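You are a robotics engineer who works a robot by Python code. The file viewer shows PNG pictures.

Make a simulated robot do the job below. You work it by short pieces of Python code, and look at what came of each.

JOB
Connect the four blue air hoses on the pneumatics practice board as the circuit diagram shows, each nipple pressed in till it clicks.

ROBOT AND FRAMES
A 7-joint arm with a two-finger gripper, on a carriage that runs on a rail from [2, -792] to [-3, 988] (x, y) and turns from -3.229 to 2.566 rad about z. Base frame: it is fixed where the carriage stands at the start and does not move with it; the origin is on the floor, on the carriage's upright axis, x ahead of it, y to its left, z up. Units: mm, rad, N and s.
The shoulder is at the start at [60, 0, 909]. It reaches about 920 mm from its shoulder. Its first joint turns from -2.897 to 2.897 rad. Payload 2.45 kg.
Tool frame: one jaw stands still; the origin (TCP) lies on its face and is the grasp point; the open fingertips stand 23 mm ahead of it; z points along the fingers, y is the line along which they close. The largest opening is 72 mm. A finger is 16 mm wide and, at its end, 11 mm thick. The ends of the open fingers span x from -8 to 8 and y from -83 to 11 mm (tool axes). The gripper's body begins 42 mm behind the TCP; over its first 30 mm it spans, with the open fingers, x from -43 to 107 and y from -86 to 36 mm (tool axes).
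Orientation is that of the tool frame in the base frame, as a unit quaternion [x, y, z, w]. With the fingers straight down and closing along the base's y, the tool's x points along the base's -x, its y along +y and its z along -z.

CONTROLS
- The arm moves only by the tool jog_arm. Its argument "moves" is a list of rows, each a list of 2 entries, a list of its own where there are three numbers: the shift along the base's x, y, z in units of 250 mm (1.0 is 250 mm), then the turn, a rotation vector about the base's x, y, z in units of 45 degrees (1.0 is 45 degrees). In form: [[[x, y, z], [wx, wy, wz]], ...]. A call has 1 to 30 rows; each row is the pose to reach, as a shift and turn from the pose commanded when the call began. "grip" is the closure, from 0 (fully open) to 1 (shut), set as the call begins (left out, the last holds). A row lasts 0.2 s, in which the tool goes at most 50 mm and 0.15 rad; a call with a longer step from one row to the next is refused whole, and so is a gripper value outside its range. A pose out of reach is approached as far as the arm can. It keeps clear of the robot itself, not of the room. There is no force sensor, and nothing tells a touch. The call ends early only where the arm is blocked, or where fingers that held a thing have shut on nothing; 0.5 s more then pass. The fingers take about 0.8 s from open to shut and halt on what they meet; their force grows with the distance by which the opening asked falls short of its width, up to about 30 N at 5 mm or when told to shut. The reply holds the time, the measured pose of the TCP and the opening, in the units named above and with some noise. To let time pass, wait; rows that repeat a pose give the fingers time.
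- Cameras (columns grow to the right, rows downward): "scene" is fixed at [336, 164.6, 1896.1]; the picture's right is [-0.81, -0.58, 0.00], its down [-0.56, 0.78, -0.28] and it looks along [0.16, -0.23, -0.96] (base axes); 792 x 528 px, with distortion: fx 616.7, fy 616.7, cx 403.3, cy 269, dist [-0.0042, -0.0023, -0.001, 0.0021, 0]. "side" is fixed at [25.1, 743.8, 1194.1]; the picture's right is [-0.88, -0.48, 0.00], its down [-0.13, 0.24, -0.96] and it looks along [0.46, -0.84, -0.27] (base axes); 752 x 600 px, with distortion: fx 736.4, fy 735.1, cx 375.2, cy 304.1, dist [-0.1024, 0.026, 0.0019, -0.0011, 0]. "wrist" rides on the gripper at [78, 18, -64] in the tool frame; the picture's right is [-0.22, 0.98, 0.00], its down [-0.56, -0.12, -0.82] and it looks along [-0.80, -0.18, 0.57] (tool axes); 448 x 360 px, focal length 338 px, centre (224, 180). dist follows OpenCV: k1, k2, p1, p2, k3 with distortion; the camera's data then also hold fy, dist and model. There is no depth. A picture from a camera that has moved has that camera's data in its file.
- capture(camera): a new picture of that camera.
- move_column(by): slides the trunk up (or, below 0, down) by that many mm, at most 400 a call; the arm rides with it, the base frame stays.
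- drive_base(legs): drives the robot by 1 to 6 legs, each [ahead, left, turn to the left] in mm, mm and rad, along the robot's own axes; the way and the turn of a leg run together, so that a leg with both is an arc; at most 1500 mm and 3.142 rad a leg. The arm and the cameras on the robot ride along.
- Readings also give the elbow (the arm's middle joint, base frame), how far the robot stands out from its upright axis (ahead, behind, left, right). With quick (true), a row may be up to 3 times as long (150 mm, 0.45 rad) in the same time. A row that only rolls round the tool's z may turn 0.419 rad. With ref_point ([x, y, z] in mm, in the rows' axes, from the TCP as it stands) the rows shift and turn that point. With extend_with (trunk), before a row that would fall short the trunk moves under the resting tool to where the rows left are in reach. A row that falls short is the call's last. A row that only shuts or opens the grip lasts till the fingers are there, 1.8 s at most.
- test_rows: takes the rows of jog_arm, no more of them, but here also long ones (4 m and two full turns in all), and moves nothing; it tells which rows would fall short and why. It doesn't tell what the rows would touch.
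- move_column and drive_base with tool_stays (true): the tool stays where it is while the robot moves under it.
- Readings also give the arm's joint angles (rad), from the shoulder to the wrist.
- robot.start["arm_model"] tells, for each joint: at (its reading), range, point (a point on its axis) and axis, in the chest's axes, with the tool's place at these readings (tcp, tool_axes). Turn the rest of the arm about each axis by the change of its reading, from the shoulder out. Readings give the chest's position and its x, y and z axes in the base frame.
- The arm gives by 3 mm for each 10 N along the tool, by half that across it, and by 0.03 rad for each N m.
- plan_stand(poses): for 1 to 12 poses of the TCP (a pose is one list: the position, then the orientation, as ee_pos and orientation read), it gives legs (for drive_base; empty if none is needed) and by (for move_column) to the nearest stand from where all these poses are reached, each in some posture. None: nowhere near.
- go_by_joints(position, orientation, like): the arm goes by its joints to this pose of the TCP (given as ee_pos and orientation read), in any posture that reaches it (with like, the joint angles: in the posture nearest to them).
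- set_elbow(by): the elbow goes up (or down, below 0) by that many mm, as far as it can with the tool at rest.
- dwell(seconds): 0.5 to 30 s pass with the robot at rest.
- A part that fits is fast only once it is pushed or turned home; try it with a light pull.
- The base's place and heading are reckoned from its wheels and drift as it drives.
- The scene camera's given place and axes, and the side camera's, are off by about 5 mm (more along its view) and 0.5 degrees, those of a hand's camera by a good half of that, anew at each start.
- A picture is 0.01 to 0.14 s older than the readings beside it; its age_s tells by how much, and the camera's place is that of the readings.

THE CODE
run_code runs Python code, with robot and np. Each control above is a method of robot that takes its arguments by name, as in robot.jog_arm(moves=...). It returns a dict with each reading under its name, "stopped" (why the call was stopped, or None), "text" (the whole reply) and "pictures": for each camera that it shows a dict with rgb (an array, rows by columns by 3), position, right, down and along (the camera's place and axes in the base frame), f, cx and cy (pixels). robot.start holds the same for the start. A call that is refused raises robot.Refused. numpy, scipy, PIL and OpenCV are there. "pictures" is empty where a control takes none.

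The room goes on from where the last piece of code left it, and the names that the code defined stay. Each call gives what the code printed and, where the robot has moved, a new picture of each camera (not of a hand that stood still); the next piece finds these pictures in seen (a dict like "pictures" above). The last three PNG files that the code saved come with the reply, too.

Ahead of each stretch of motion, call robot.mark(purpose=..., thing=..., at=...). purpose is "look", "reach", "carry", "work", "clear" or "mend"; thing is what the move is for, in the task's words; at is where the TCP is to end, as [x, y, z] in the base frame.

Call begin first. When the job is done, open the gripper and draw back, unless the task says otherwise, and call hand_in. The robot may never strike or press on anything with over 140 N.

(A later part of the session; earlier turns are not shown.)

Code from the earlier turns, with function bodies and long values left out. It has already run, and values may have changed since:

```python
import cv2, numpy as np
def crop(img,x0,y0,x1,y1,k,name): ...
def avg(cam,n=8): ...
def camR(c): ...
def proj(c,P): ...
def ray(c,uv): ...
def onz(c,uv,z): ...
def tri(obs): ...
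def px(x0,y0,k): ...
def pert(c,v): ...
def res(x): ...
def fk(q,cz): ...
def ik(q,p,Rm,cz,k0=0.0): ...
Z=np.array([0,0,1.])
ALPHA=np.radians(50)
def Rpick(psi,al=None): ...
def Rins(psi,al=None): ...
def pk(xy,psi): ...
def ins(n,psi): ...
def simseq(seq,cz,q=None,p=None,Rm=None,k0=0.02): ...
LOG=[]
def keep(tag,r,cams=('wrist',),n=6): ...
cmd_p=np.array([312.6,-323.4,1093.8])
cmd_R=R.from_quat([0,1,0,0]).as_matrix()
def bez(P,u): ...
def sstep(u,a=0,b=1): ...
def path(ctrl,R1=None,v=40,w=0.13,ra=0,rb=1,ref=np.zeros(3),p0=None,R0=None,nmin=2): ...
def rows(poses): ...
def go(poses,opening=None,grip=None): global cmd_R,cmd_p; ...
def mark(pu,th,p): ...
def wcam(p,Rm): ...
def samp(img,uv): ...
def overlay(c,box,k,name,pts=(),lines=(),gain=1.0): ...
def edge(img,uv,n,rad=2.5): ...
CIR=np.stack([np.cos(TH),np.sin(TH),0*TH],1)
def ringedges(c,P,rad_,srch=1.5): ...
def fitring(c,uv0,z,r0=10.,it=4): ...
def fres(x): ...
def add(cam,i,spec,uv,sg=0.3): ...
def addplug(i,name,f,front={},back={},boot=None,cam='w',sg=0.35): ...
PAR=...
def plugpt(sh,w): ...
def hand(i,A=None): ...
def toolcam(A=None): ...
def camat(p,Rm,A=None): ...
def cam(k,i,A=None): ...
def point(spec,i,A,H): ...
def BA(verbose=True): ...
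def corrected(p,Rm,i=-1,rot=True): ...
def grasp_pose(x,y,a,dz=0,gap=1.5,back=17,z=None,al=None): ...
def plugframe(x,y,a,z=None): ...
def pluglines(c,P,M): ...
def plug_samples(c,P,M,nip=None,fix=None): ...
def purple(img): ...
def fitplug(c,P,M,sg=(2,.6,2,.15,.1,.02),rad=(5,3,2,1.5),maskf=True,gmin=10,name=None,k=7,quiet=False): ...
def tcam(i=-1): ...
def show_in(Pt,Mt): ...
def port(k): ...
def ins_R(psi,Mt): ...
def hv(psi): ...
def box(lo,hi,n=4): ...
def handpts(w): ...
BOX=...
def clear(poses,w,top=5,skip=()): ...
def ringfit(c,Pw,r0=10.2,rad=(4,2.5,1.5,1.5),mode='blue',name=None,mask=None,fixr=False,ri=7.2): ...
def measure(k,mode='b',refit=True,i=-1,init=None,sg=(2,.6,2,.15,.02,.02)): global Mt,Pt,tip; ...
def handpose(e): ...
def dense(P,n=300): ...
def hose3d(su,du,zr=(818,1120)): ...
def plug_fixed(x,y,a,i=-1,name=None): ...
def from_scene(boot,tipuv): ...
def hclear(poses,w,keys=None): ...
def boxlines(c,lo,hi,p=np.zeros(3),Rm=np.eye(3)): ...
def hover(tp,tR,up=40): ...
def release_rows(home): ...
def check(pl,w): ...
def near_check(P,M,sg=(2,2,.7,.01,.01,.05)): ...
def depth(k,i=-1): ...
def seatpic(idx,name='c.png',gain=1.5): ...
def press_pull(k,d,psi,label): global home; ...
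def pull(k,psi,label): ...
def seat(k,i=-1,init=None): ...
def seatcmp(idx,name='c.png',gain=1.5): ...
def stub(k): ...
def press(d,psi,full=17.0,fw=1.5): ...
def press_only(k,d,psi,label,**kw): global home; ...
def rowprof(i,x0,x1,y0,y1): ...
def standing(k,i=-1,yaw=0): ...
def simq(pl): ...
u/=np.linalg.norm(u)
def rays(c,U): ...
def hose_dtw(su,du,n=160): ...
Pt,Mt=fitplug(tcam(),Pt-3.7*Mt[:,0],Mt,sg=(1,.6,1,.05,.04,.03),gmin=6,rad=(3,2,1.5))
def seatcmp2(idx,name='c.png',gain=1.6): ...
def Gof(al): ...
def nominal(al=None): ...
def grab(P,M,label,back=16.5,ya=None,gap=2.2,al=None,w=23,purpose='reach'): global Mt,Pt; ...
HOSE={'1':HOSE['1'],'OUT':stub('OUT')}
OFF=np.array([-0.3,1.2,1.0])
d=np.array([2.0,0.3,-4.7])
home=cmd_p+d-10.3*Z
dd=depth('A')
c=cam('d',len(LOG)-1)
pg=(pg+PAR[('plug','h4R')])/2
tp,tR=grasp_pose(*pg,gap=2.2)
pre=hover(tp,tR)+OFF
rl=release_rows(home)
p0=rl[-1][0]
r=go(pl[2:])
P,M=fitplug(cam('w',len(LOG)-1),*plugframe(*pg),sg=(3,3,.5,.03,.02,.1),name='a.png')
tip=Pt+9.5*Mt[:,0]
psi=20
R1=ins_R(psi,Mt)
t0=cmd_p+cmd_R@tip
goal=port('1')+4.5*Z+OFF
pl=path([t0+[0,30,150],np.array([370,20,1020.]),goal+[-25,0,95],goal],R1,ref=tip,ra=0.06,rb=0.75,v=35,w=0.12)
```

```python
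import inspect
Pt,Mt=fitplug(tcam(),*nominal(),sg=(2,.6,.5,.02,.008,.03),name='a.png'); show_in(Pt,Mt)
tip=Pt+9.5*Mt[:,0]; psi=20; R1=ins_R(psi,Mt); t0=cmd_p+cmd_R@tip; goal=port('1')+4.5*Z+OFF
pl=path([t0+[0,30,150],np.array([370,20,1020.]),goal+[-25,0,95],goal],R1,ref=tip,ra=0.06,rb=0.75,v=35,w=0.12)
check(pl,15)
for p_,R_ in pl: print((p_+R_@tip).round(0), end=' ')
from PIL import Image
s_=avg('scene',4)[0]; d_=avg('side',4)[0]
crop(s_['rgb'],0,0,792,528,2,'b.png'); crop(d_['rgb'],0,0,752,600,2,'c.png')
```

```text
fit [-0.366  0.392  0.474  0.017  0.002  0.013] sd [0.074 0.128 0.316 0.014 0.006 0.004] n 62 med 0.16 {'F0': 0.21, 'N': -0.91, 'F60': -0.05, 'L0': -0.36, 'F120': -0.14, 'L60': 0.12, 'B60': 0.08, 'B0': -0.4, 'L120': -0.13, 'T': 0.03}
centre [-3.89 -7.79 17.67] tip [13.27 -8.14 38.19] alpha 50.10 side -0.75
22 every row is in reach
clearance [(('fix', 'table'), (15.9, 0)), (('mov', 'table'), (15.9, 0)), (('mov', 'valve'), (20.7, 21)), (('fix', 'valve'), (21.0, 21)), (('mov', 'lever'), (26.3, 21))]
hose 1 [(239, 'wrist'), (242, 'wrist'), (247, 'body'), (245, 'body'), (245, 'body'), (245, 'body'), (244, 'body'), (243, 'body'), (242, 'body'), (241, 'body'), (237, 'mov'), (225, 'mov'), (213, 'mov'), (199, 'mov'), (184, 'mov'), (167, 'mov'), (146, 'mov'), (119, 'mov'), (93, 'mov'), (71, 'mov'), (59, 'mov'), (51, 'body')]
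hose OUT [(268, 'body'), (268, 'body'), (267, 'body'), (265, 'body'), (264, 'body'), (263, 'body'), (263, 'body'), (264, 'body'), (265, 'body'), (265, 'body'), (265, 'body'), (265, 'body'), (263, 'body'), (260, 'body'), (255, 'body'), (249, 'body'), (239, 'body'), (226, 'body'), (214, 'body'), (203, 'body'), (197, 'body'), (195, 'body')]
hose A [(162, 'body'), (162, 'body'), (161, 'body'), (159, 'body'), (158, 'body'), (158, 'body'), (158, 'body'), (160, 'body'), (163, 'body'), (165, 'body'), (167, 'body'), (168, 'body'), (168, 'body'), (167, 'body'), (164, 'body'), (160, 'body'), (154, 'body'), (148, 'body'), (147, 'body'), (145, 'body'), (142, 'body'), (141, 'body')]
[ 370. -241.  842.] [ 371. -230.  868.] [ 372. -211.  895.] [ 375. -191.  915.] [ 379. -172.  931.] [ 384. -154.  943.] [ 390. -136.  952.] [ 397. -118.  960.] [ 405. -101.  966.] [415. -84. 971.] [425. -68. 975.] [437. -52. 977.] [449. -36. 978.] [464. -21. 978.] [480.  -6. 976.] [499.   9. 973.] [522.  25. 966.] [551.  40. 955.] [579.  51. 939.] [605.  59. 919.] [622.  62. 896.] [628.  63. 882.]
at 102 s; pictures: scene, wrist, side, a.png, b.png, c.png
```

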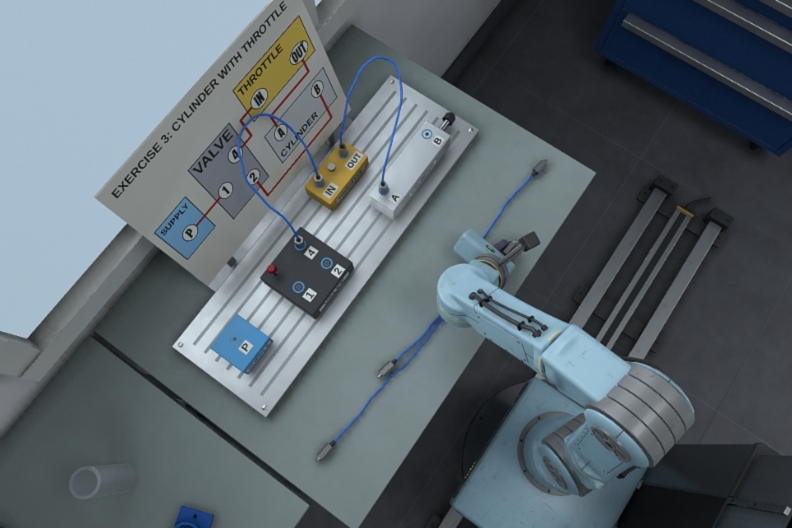

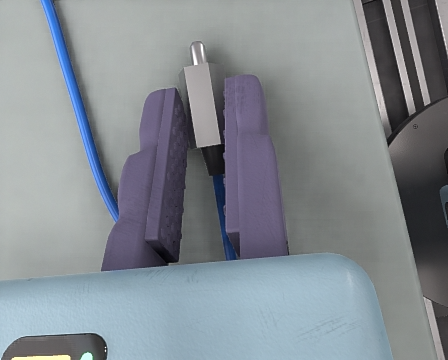

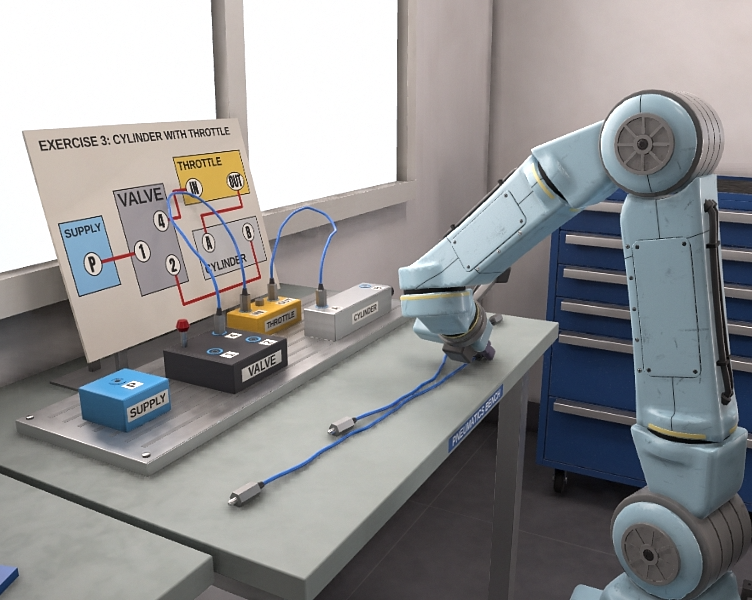

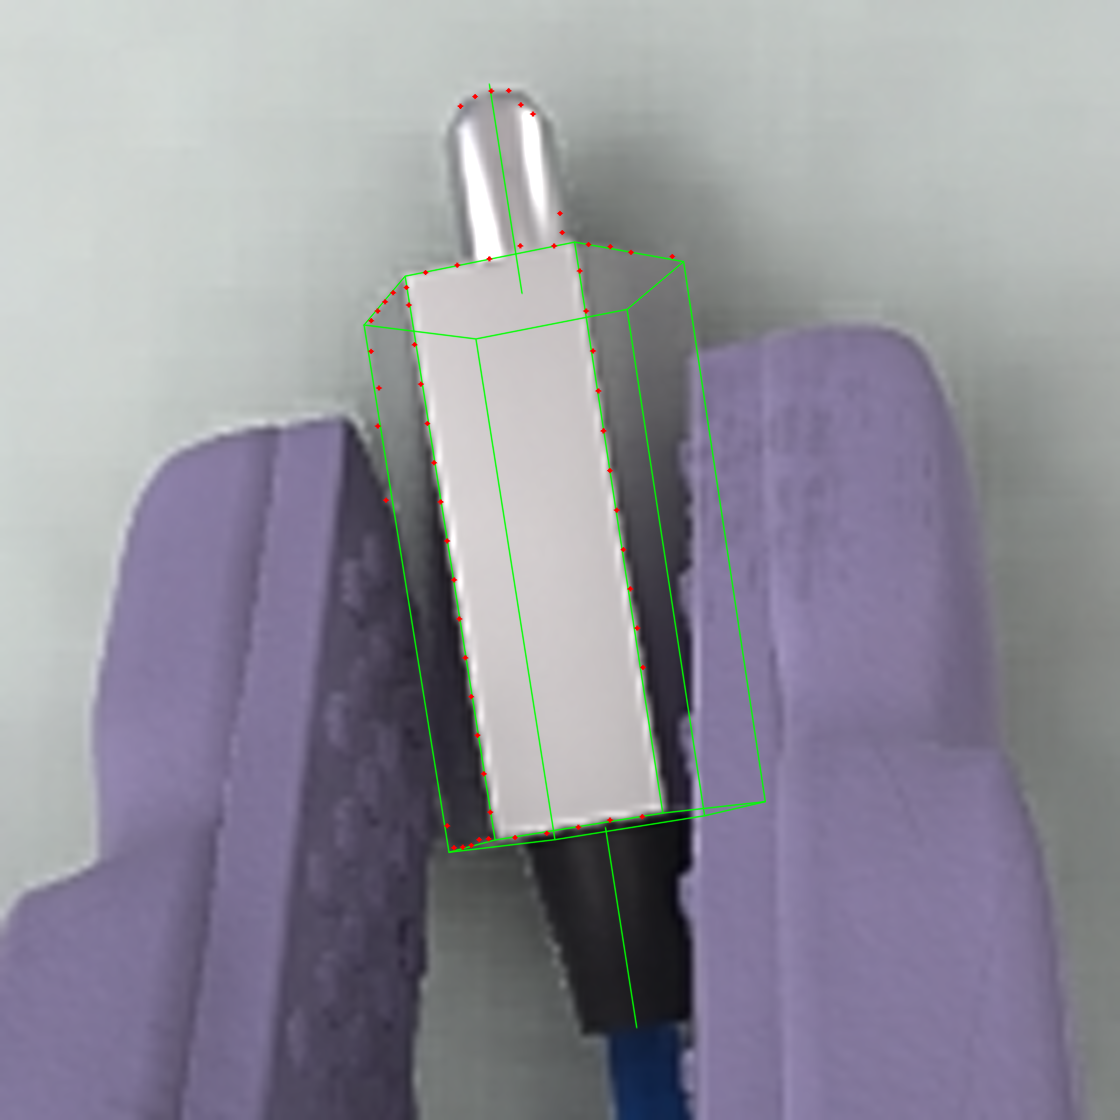

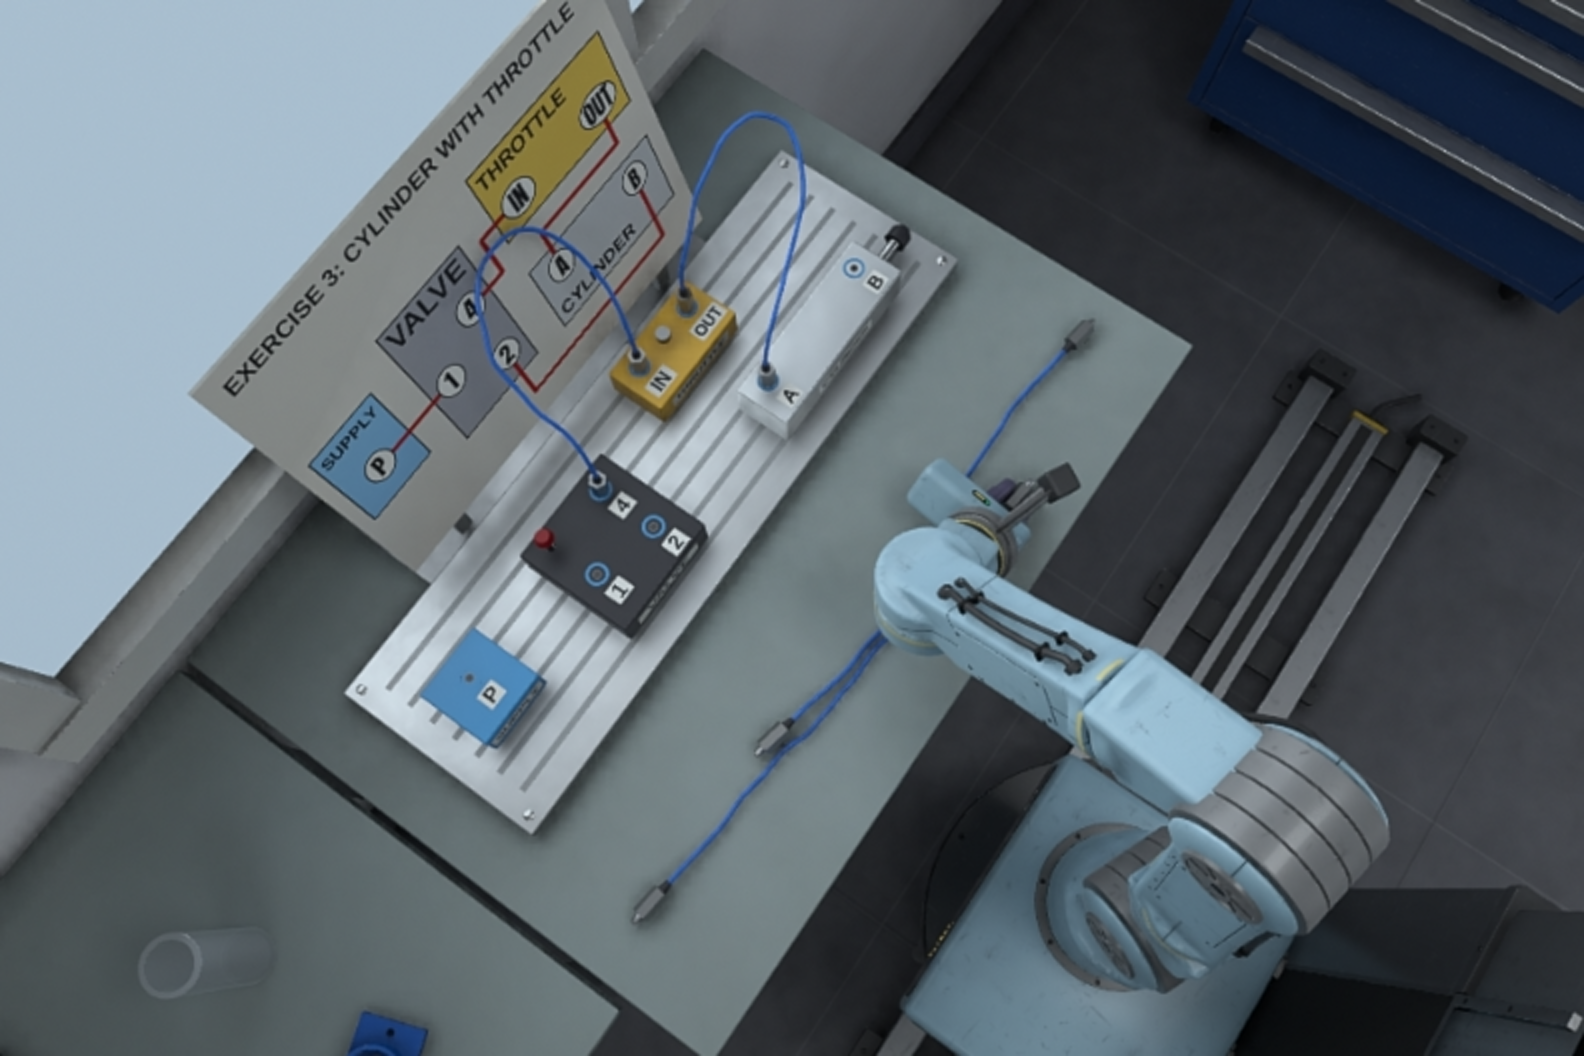

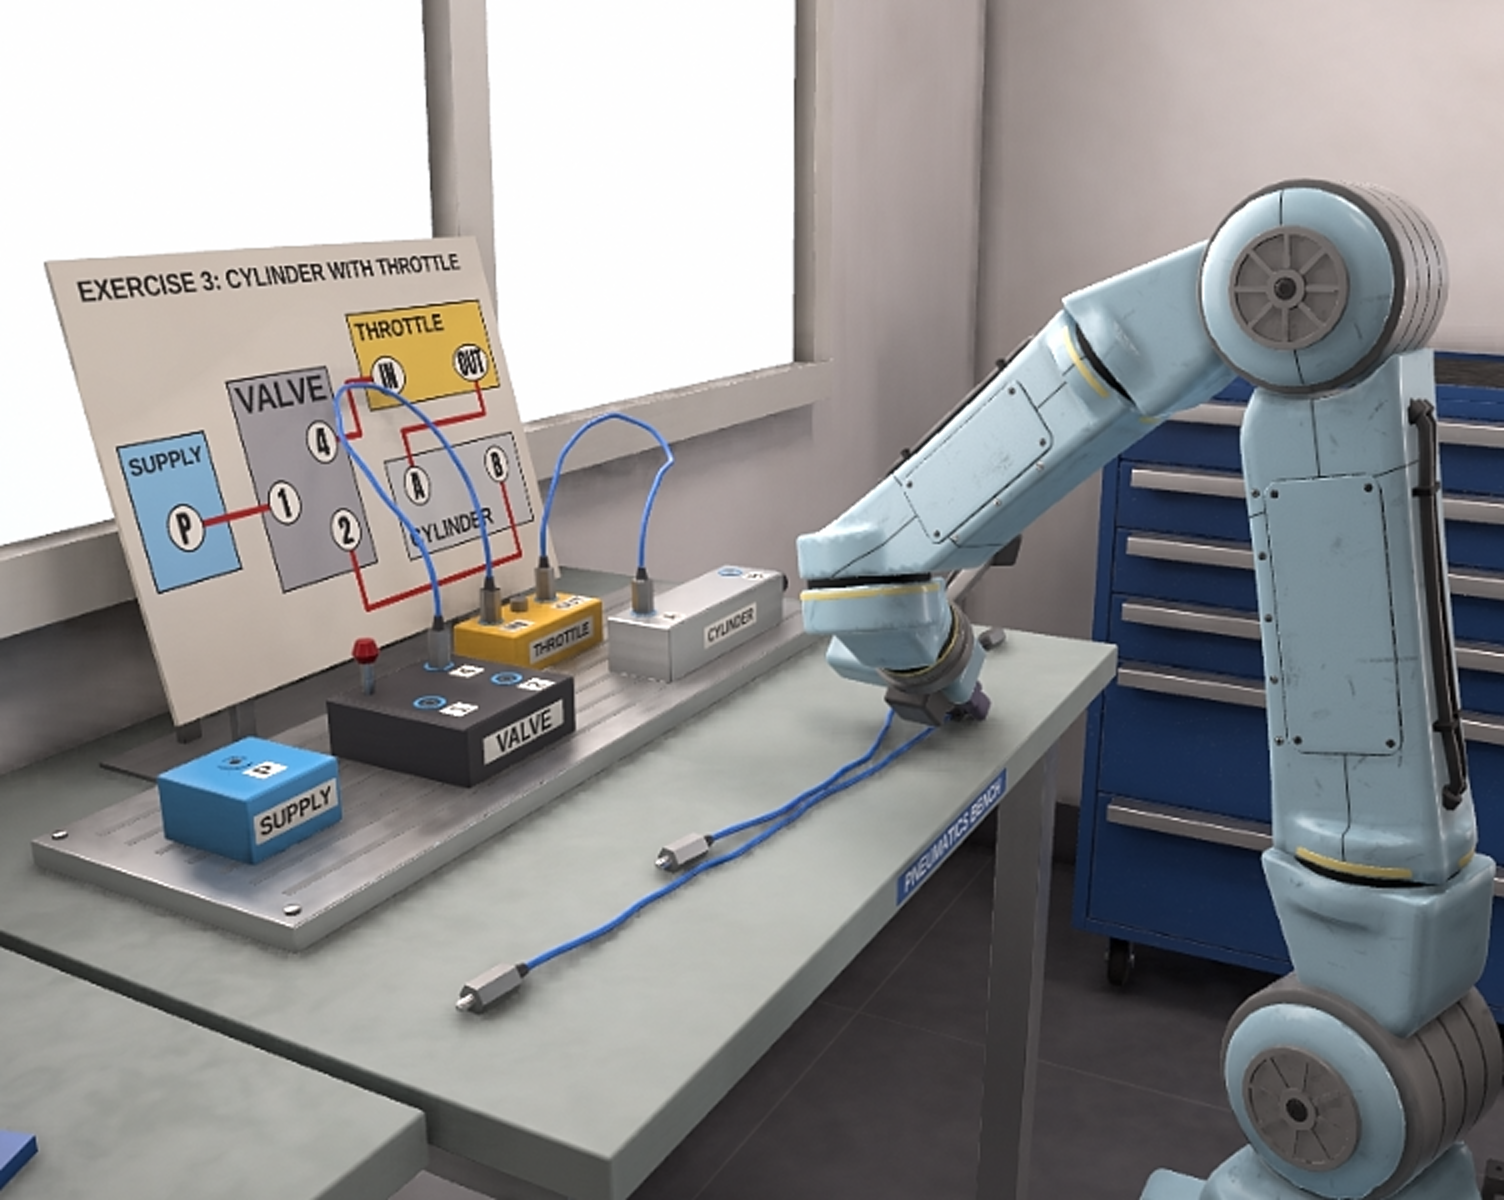

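```python
mark('carry','third blue air hose, nipple to valve port 1',pl[-1][0])
r=go(pl); keep('over1',r,('wrist','scene','side'))
uv,d1,d2_=measure('1',mode='b',init=(Pt,Mt),sg=(2,.6,1,.15,.02,.03))
```

```text
over1 51 stop None t 107.3 p [610.2  64.6 917.3] p-cmd [-1.74 -0.28 -2.18] rot [-0.0032  0.0038 -0.001 ] w 14.4 q [ 0.241  0.23   0.36   1.716  0.024  0.634 -0.55 ] chest [ -0.1  -0.8 748.7]
   cam in tool [ 78.11  16.05 -66.01] [-0.8005 -0.1796  0.5718]
fit [ 0.099 -0.316 -0.024 -0.021 -0.02  -0.003] sd [0.065 0.066 0.241 0.007 0.009 0.003] n 80 med 0.14 {'F0': -0.05, 'N': 0.08, 'L180': 0.11, 'F60': 0.02, 'L0': -0.13, 'B120': -1.25, 'F120': 0.16, 'L60': 0.17, 'B60': 0.06, 'B0': -0.08, 'L120': -0.16, 'T': -0.08}
centre [-3.85 -7.48 17.77] tip [13.72 -7.74 37.94] alpha 48.94 side -0.55
tip [625.19  61.88 880.34] axis [-0.023 -0.006 -1.   ] port-tip by pose [ 3.12 -0.48 -4.02]
ring [-0.17  1.21 -0.81 -0.32] dist 127.1 n 82 rms 0.16 uv [192.87  35.93]
port-tip by ring [ 2.8  -0.7  -2.61]
ring [-0.17  1.21 -0.   -0.3 ] dist 127.1 n 80 rms 0.19 uv [192.87  35.9 ]
port-tip by ray [ 3.55 -0.59 -2.88]
at 107 s; pictures: scene, wrist, side, a.png, b.png
```

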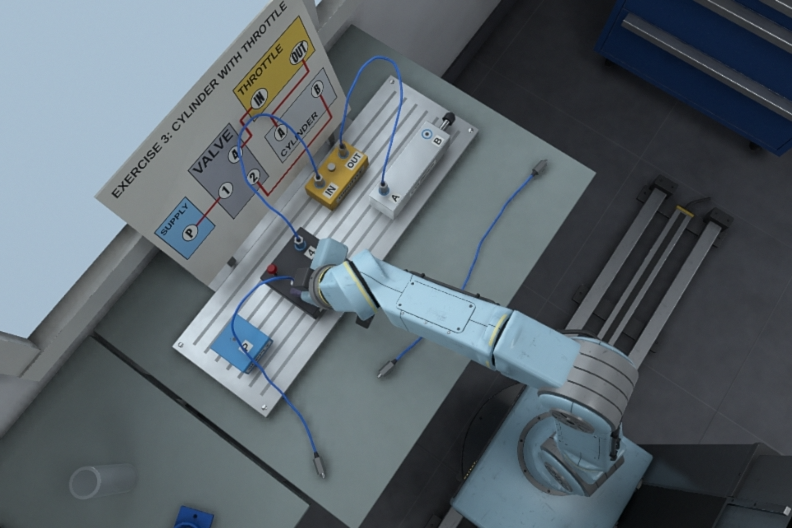

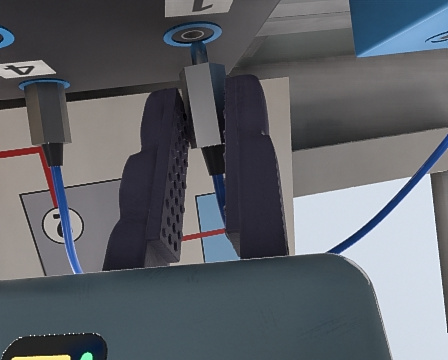

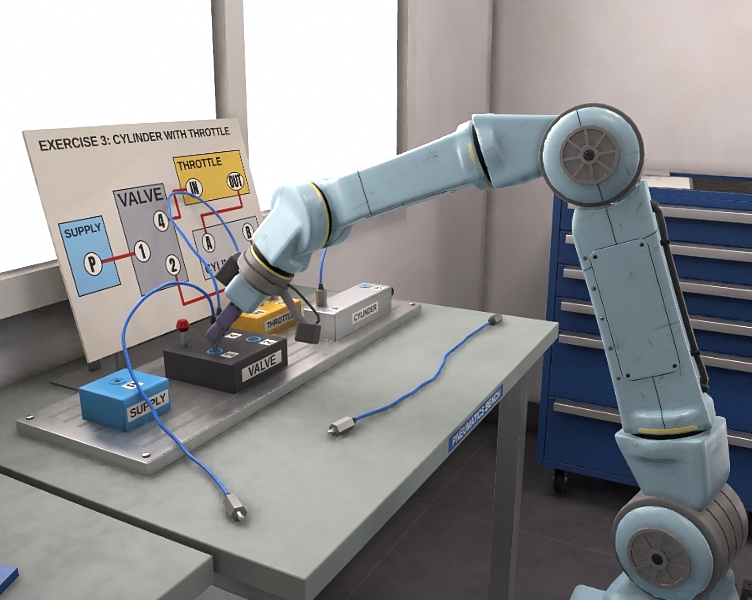

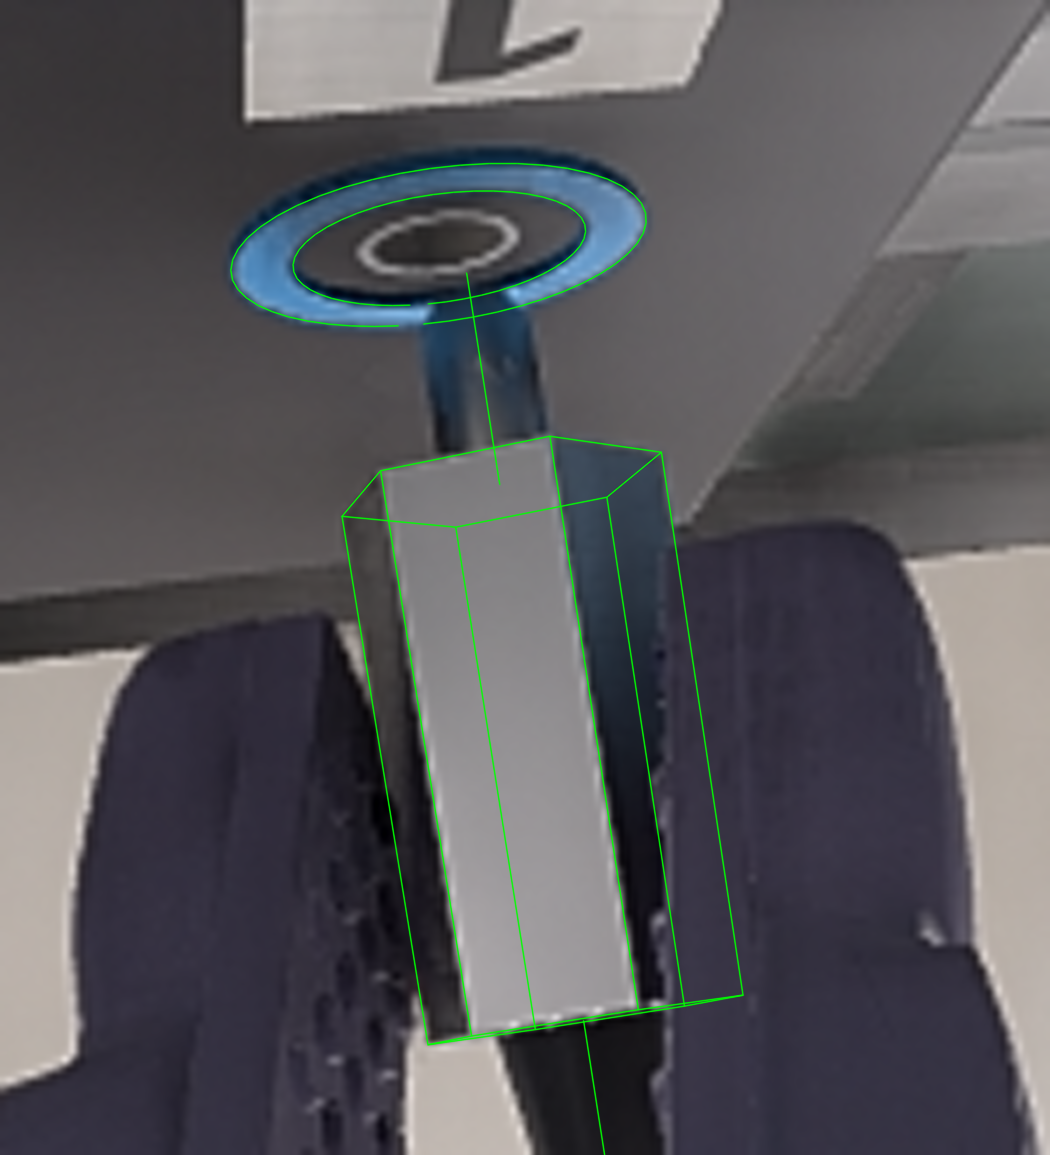

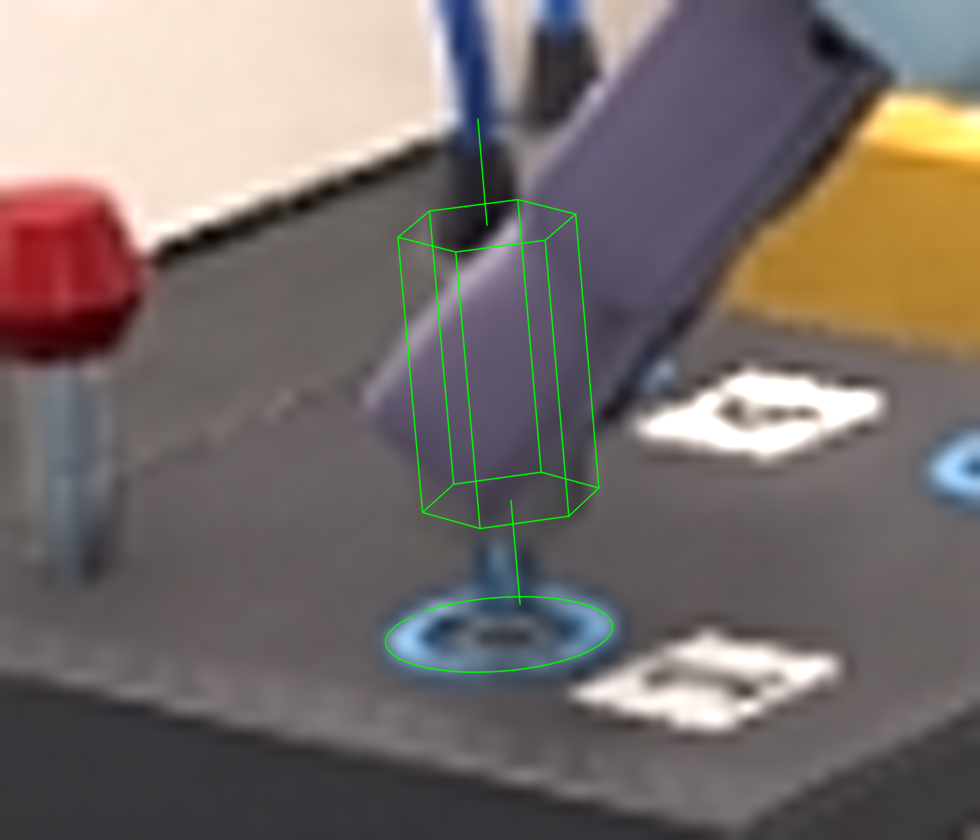

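```python
print([(i,e['tag'],'side' in e) for i,e in enumerate(LOG)])
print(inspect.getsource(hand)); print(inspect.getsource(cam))
d_,r=avg('side',16); c=dict(cam('d',51)); c['rgb']=d_['rgb']
ps=np.array([robot.capture(camera='wrist')['ee_pos'] for _ in range(10)]); print(ps.mean(0),ps.std(0))
hp,hR=hand(51); u=proj(c,port('1'))[0]
overlay(c,(u[0]-20,u[1]-42,u[0]+20,u[1]+8),22,'a.png',lines=[proj(c,np.array([port('1'),port('1')+50*Z]))],gain=1.6)
```

```text
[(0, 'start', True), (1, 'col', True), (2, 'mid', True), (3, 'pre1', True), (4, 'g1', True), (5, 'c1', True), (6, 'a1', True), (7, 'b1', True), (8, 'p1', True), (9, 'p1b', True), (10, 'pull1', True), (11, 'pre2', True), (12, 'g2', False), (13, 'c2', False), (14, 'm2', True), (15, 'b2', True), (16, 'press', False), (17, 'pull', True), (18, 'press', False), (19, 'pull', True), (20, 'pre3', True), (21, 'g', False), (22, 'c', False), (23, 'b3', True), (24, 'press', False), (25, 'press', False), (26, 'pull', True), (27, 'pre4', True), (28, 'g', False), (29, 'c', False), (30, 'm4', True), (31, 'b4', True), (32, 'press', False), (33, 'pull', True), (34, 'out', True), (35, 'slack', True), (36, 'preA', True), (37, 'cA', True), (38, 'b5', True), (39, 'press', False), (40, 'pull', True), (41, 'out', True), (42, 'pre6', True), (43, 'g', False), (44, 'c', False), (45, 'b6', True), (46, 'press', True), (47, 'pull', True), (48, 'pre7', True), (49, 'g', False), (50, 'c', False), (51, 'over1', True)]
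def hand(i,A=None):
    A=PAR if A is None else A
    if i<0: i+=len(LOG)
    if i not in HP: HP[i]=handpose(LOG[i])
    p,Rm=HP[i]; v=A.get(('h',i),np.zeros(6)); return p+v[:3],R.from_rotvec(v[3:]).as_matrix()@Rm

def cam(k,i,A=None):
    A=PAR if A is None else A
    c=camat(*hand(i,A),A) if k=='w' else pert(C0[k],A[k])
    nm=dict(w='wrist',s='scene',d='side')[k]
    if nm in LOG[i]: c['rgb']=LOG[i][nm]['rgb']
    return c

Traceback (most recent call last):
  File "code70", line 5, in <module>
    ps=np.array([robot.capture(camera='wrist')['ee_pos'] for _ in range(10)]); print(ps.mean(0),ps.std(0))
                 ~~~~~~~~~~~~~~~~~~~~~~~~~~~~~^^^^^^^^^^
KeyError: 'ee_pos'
at 107 s; pictures: none, as the robot has not moved
```

```python
hp,hR=hand(51); u=proj(c,port('1'))[0]
overlay(c,(u[0]-20,u[1]-42,u[0]+20,u[1]+8),22,'a.png',lines=[proj(c,np.array([port('1')+15*Z,port('1')+30*Z])),proj(c,np.array([port('1')-8*Z,port('1')-5*Z]))],gain=1.6)
c2=cam('d',7); u=proj(c2,port('4'))[0]
overlay(c2,(u[0]-20,u[1]-42,u[0]+20,u[1]+8),22,'b.png',lines=[proj(c2,port('4')+10.2*CIR)]+pluglines(c2,hand(7)[0]+hand(7)[1]@fitplug(tcam(7),*nominal(),sg=(2,.6,1,.15,.02,.03))[0],hand(7)[1]@fitplug(tcam(7),*nominal(),sg=(2,.6,1,.15,.02,.03))[1]),gain=1.6)
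show_in(*fitplug(tcam(7),*nominal(),sg=(2,.6,1,.15,.02,.03)))
show_in(*fitplug(tcam(51),*nominal(),sg=(2,.6,1,.15,.02,.03)))
print(hand(51)[0],LOG[51]['p'])
```

```text
fit [-0.729  0.079 -0.457 -0.001 -0.017  0.009] sd [0.065 0.068 0.268 0.006 0.009 0.003] n 75 med 0.13 {'F0': -0.03, 'N': 0.11, 'L180': 0.32, 'F60': 0.1, 'L0': 0.05, 'B120': -0.56, 'F120': -0.02, 'L60': 0.07, 'B60': 0.14, 'B0': -0.12, 'L120': -0.12, 'T': 0.21}
fit [-0.729  0.079 -0.457 -0.001 -0.017  0.009] sd [0.065 0.068 0.268 0.006 0.009 0.003] n 75 med 0.13 {'F0': -0.03, 'N': 0.11, 'L180': 0.32, 'F60': 0.1, 'L0': 0.05, 'B120': -0.56, 'F120': -0.02, 'L60': 0.07, 'B60': 0.14, 'B0': -0.12, 'L120': -0.12, 'T': 0.21}
fit [-0.729  0.079 -0.457 -0.001 -0.017  0.009] sd [0.065 0.068 0.268 0.006 0.009 0.003] n 75 med 0.13 {'F0': -0.03, 'N': 0.11, 'L180': 0.32, 'F60': 0.1, 'L0': 0.05, 'B120': -0.56, 'F120': -0.02, 'L60': 0.07, 'B60': 0.14, 'B0': -0.12, 'L120': -0.12, 'T': 0.21}
centre [-4.84 -7.48 17.99] tip [12.7  -7.73 38.19] alpha 49.03 side -0.53
fit [-0.256  0.078  0.422 -0.004 -0.02   0.01 ] sd [0.062 0.067 0.238 0.007 0.008 0.003] n 79 med 0.14 {'F0': -0.04, 'N': 0.09, 'L180': 0.09, 'F60': 0.01, 'L0': -0.11, 'B120': -1.24, 'F120': 0.16, 'L60': 0.18, 'B60': 0.06, 'B0': -0.1, 'L120': -0.16, 'T': -0.07}
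centre [-3.86 -7.48 17.79] tip [13.73 -7.74 37.94] alpha 48.88 side -0.57
[609.85343911  64.06874954 918.13592454] [610.2  64.6 917.3]
at 107 s; pictures: a.png, b.png
```

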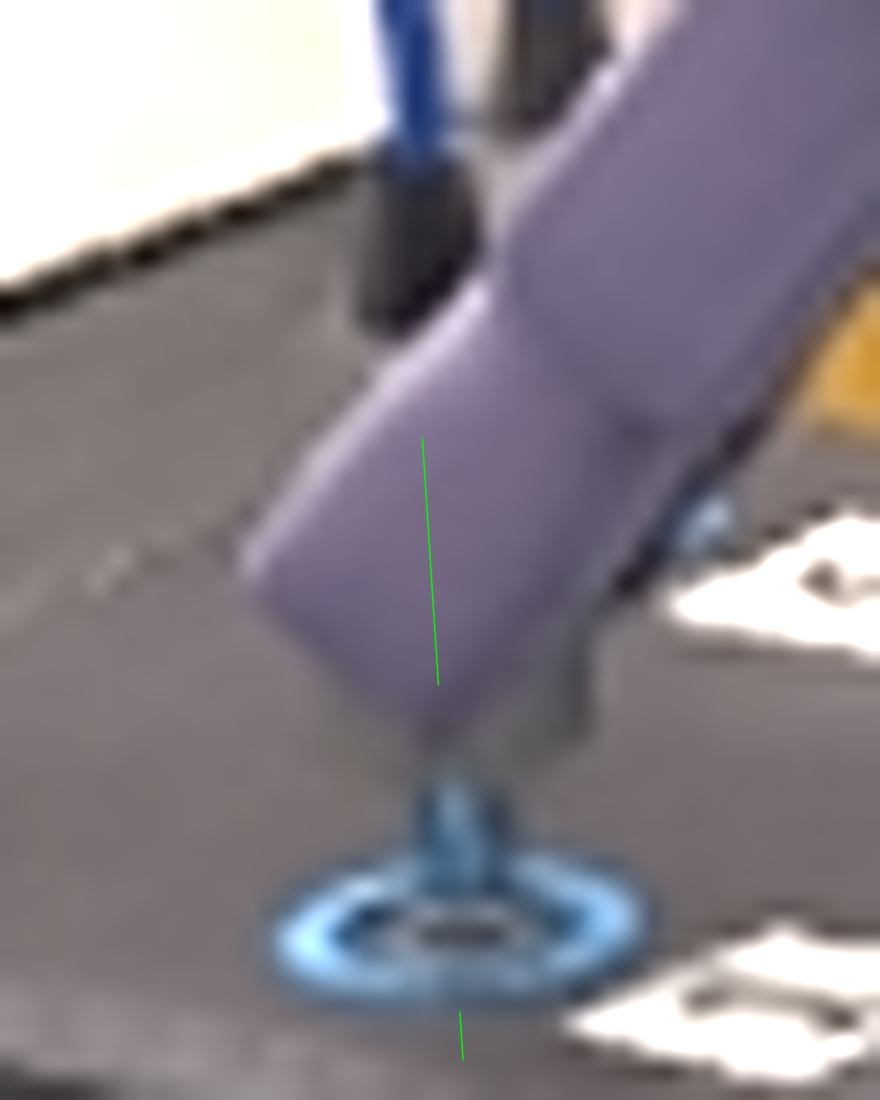

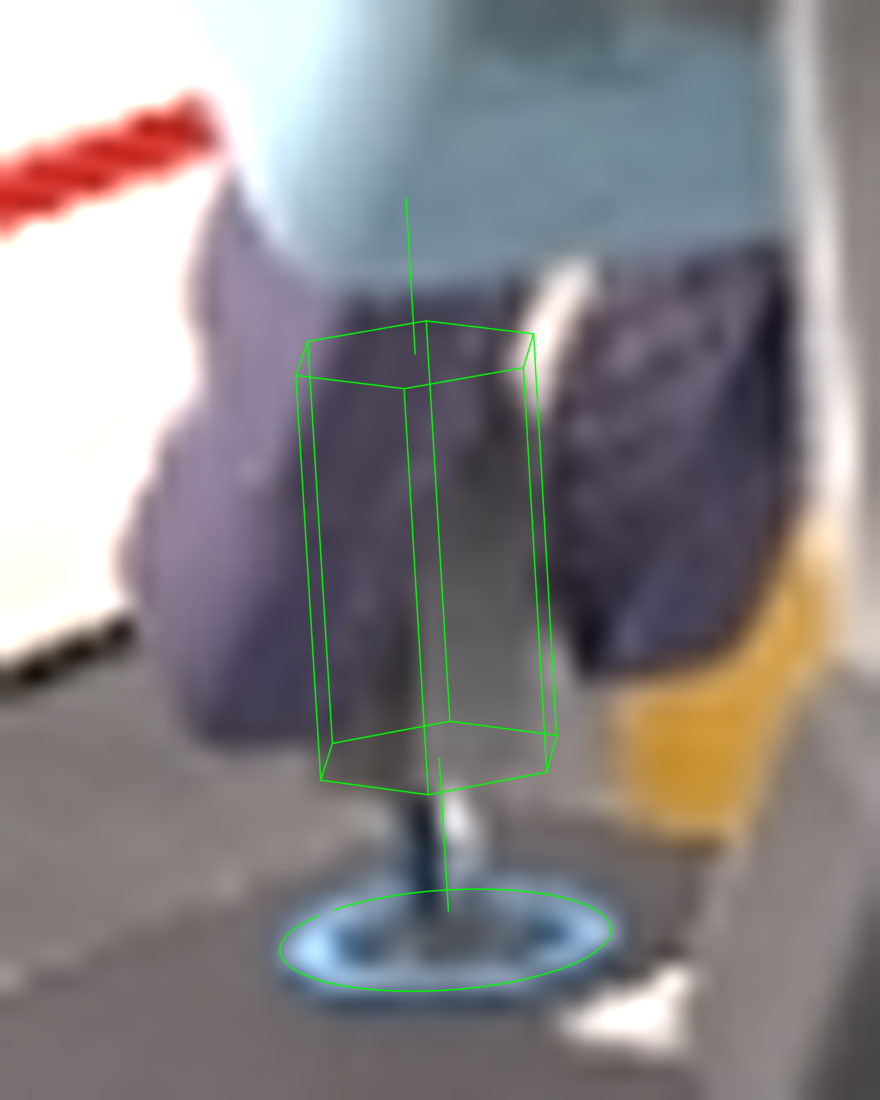

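```python
d=np.array([2.1,-0.8,-2.9])
pl=press(d,psi,full=17.5,fw=1.1); home=cmd_p+d-10.3*Z
mark('work','press the nipple into valve port 1 till it clicks',pl[-1][0])
r=go(pl); keep('press',r,('wrist','side')); print('port-tip',depth('1').round(2)); seat('1'); seatcmp2([51,52])
```

```text
press 52 stop None t 108.7 p [612.4  62.9 904.4] p-cmd [-2.67 -1.56  5.32] rot [-0.0013 -0.0068 -0.001 ] w 14.4 q [ 0.244  0.246  0.363  1.742  0.047  0.576 -0.552] chest [ -0.7  -0.8 748.8]
   cam in tool [ 77.01  17.49 -63.52] [-0.7999 -0.1798  0.5725]
port-tip [-0.56  0.27  9.45]
centre [-3.14 -7.36 17.01] tip [14.94 -7.37 36.72] alpha 47.45 side -0.02
   front [-0.78 -0.45  0.19] axis [-0.041 -0.006 -0.999] cmd-act [ 1.92  1.13 -5.43]
at 109 s; pictures: scene, wrist, side, c.png
```

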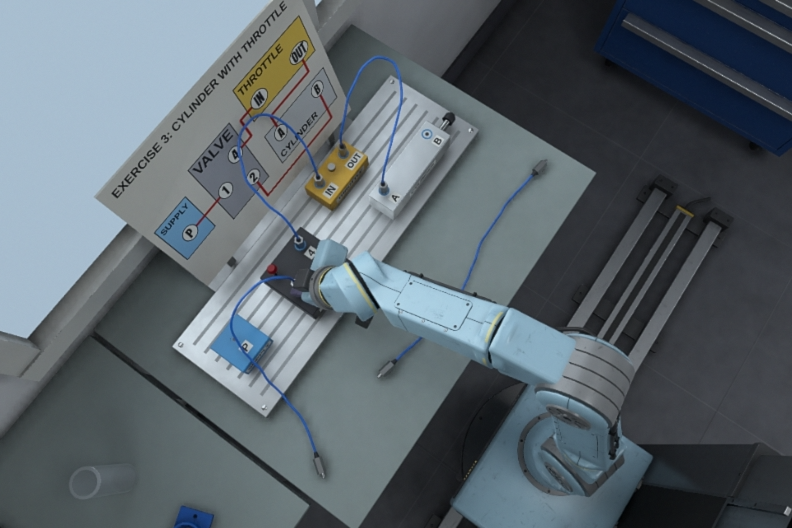

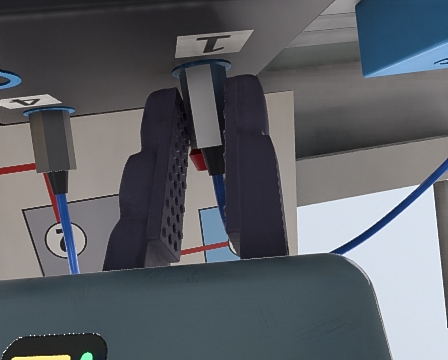

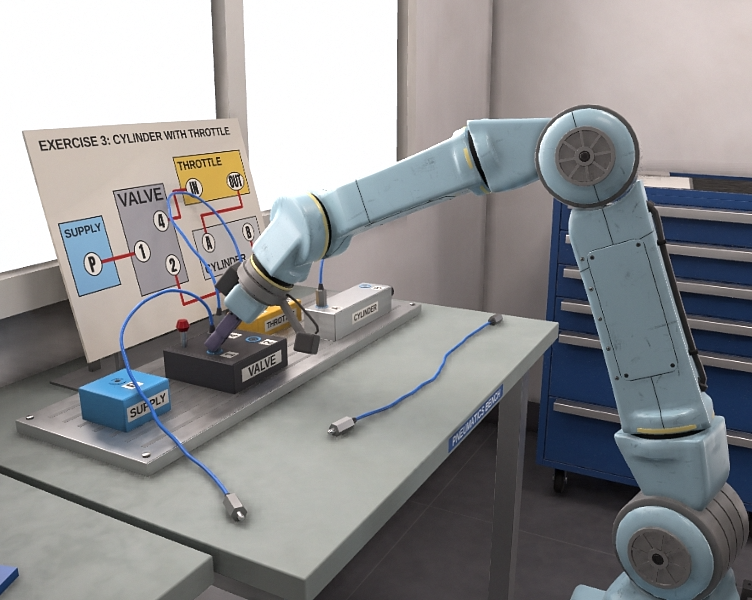

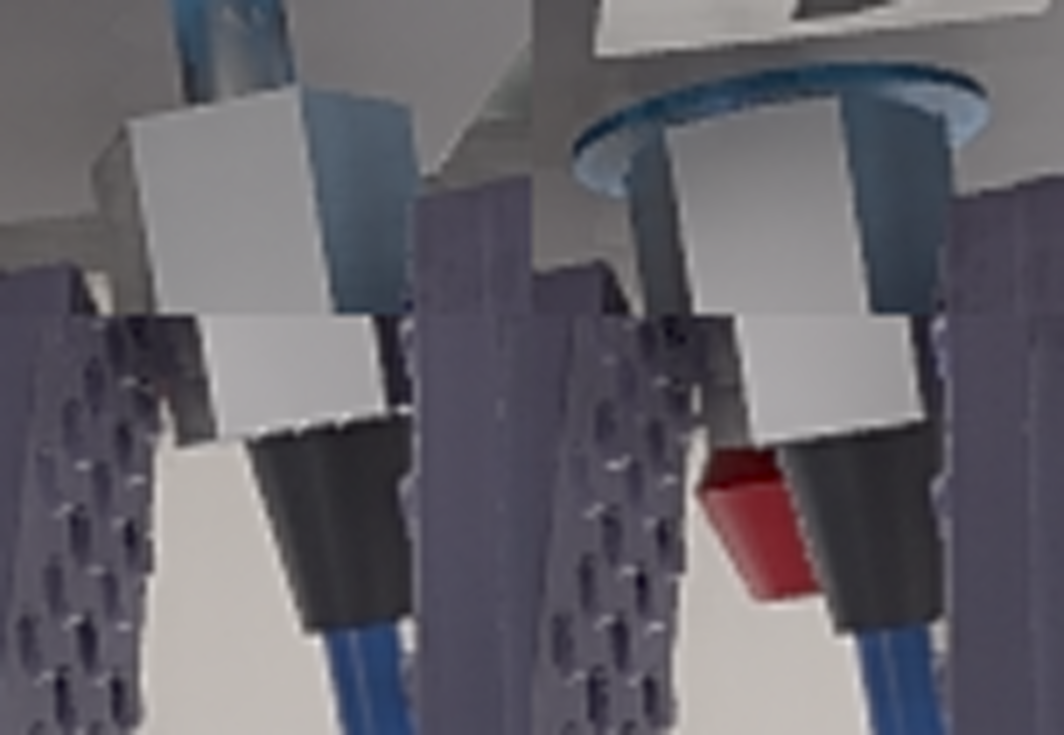

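```python
pull('1',psi,'valve port 1'); seat('1'); seatcmp2([10,52,53])
```

```text
pull 53 stop None t 109.3 p [612.8  62.9 904.7] p-cmd [-0.49 -0.91 -4.28] rot [-0.0001  0.0043  0.0022] w 14.4 q [ 0.243  0.246  0.361  1.731  0.04   0.599 -0.553] chest [  0.3  -0.  747.2]
   cam in tool [ 77.55  18.54 -63.18] [-0.7998 -0.1805  0.5724]
port-tip [-0.19 -0.06  8.78]
centre [-3.45 -7.9  18.53] tip [17.52 -7.02 35.12] alpha 38.34 side 1.89
   front [-2.45 -0.62  0.25] axis [-0.211 -0.026 -0.977] cmd-act [0.1  0.28 3.63]
at 109 s; pictures: scene, wrist, side, c.png
```

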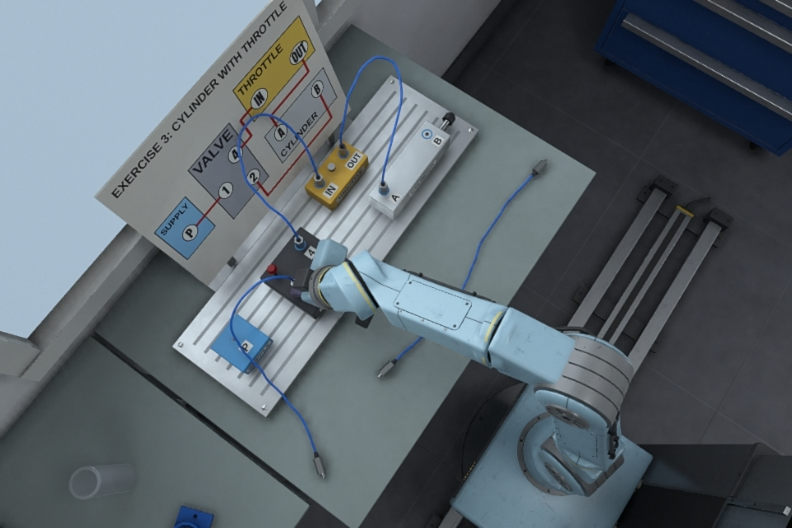

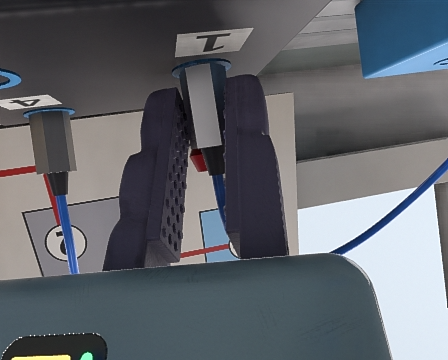

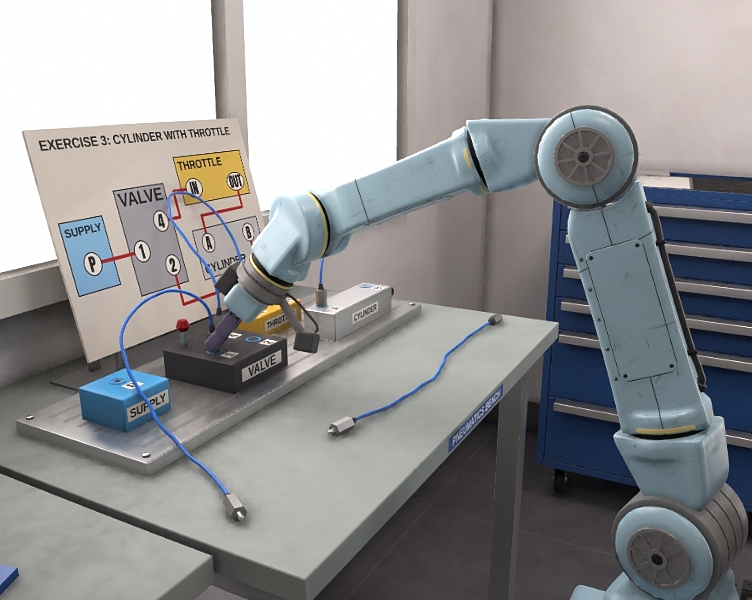

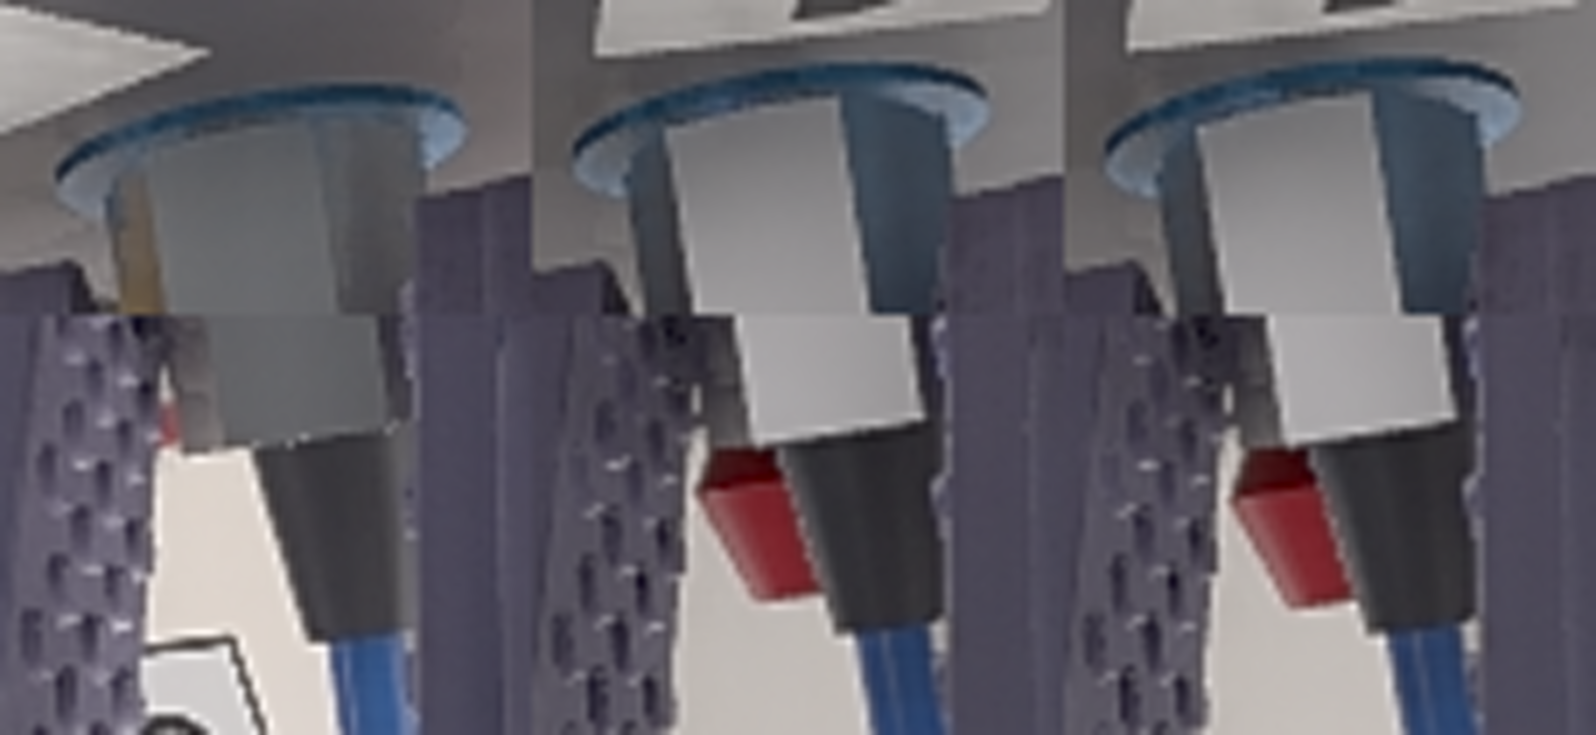

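```python
print(BOX)
crop(LOG[53]['scene']['rgb']*1.3,200,250,380,500,5,'a.png'); crop(LOG[53]['side']['rgb'],90,260,290,540,5,'b.png')
```

```text
{'table': ((318, -450, 700), (900, 340, 819.9)), 'board': ((545, -392, 800), (758, 271, 835.5)), 'valve': ((574, -24, 800), (696, 87, 875.7)), 'supply': ((614, 157, 800), (687, 231, 875.7)), 'throttle': ((677, -209, 800), (740, -92, 871.3)), 'cyl': ((574, -326, 800), (634, -145, 879.3)), 'knob': ((709, -158, 800), (724, -143, 881)), 'lever': ((665, 57, 800), (683, 75, 913)), 'rod': ((592, -362, 840), (616, -326, 868))}
at 109 s; pictures: a.png, b.png
```

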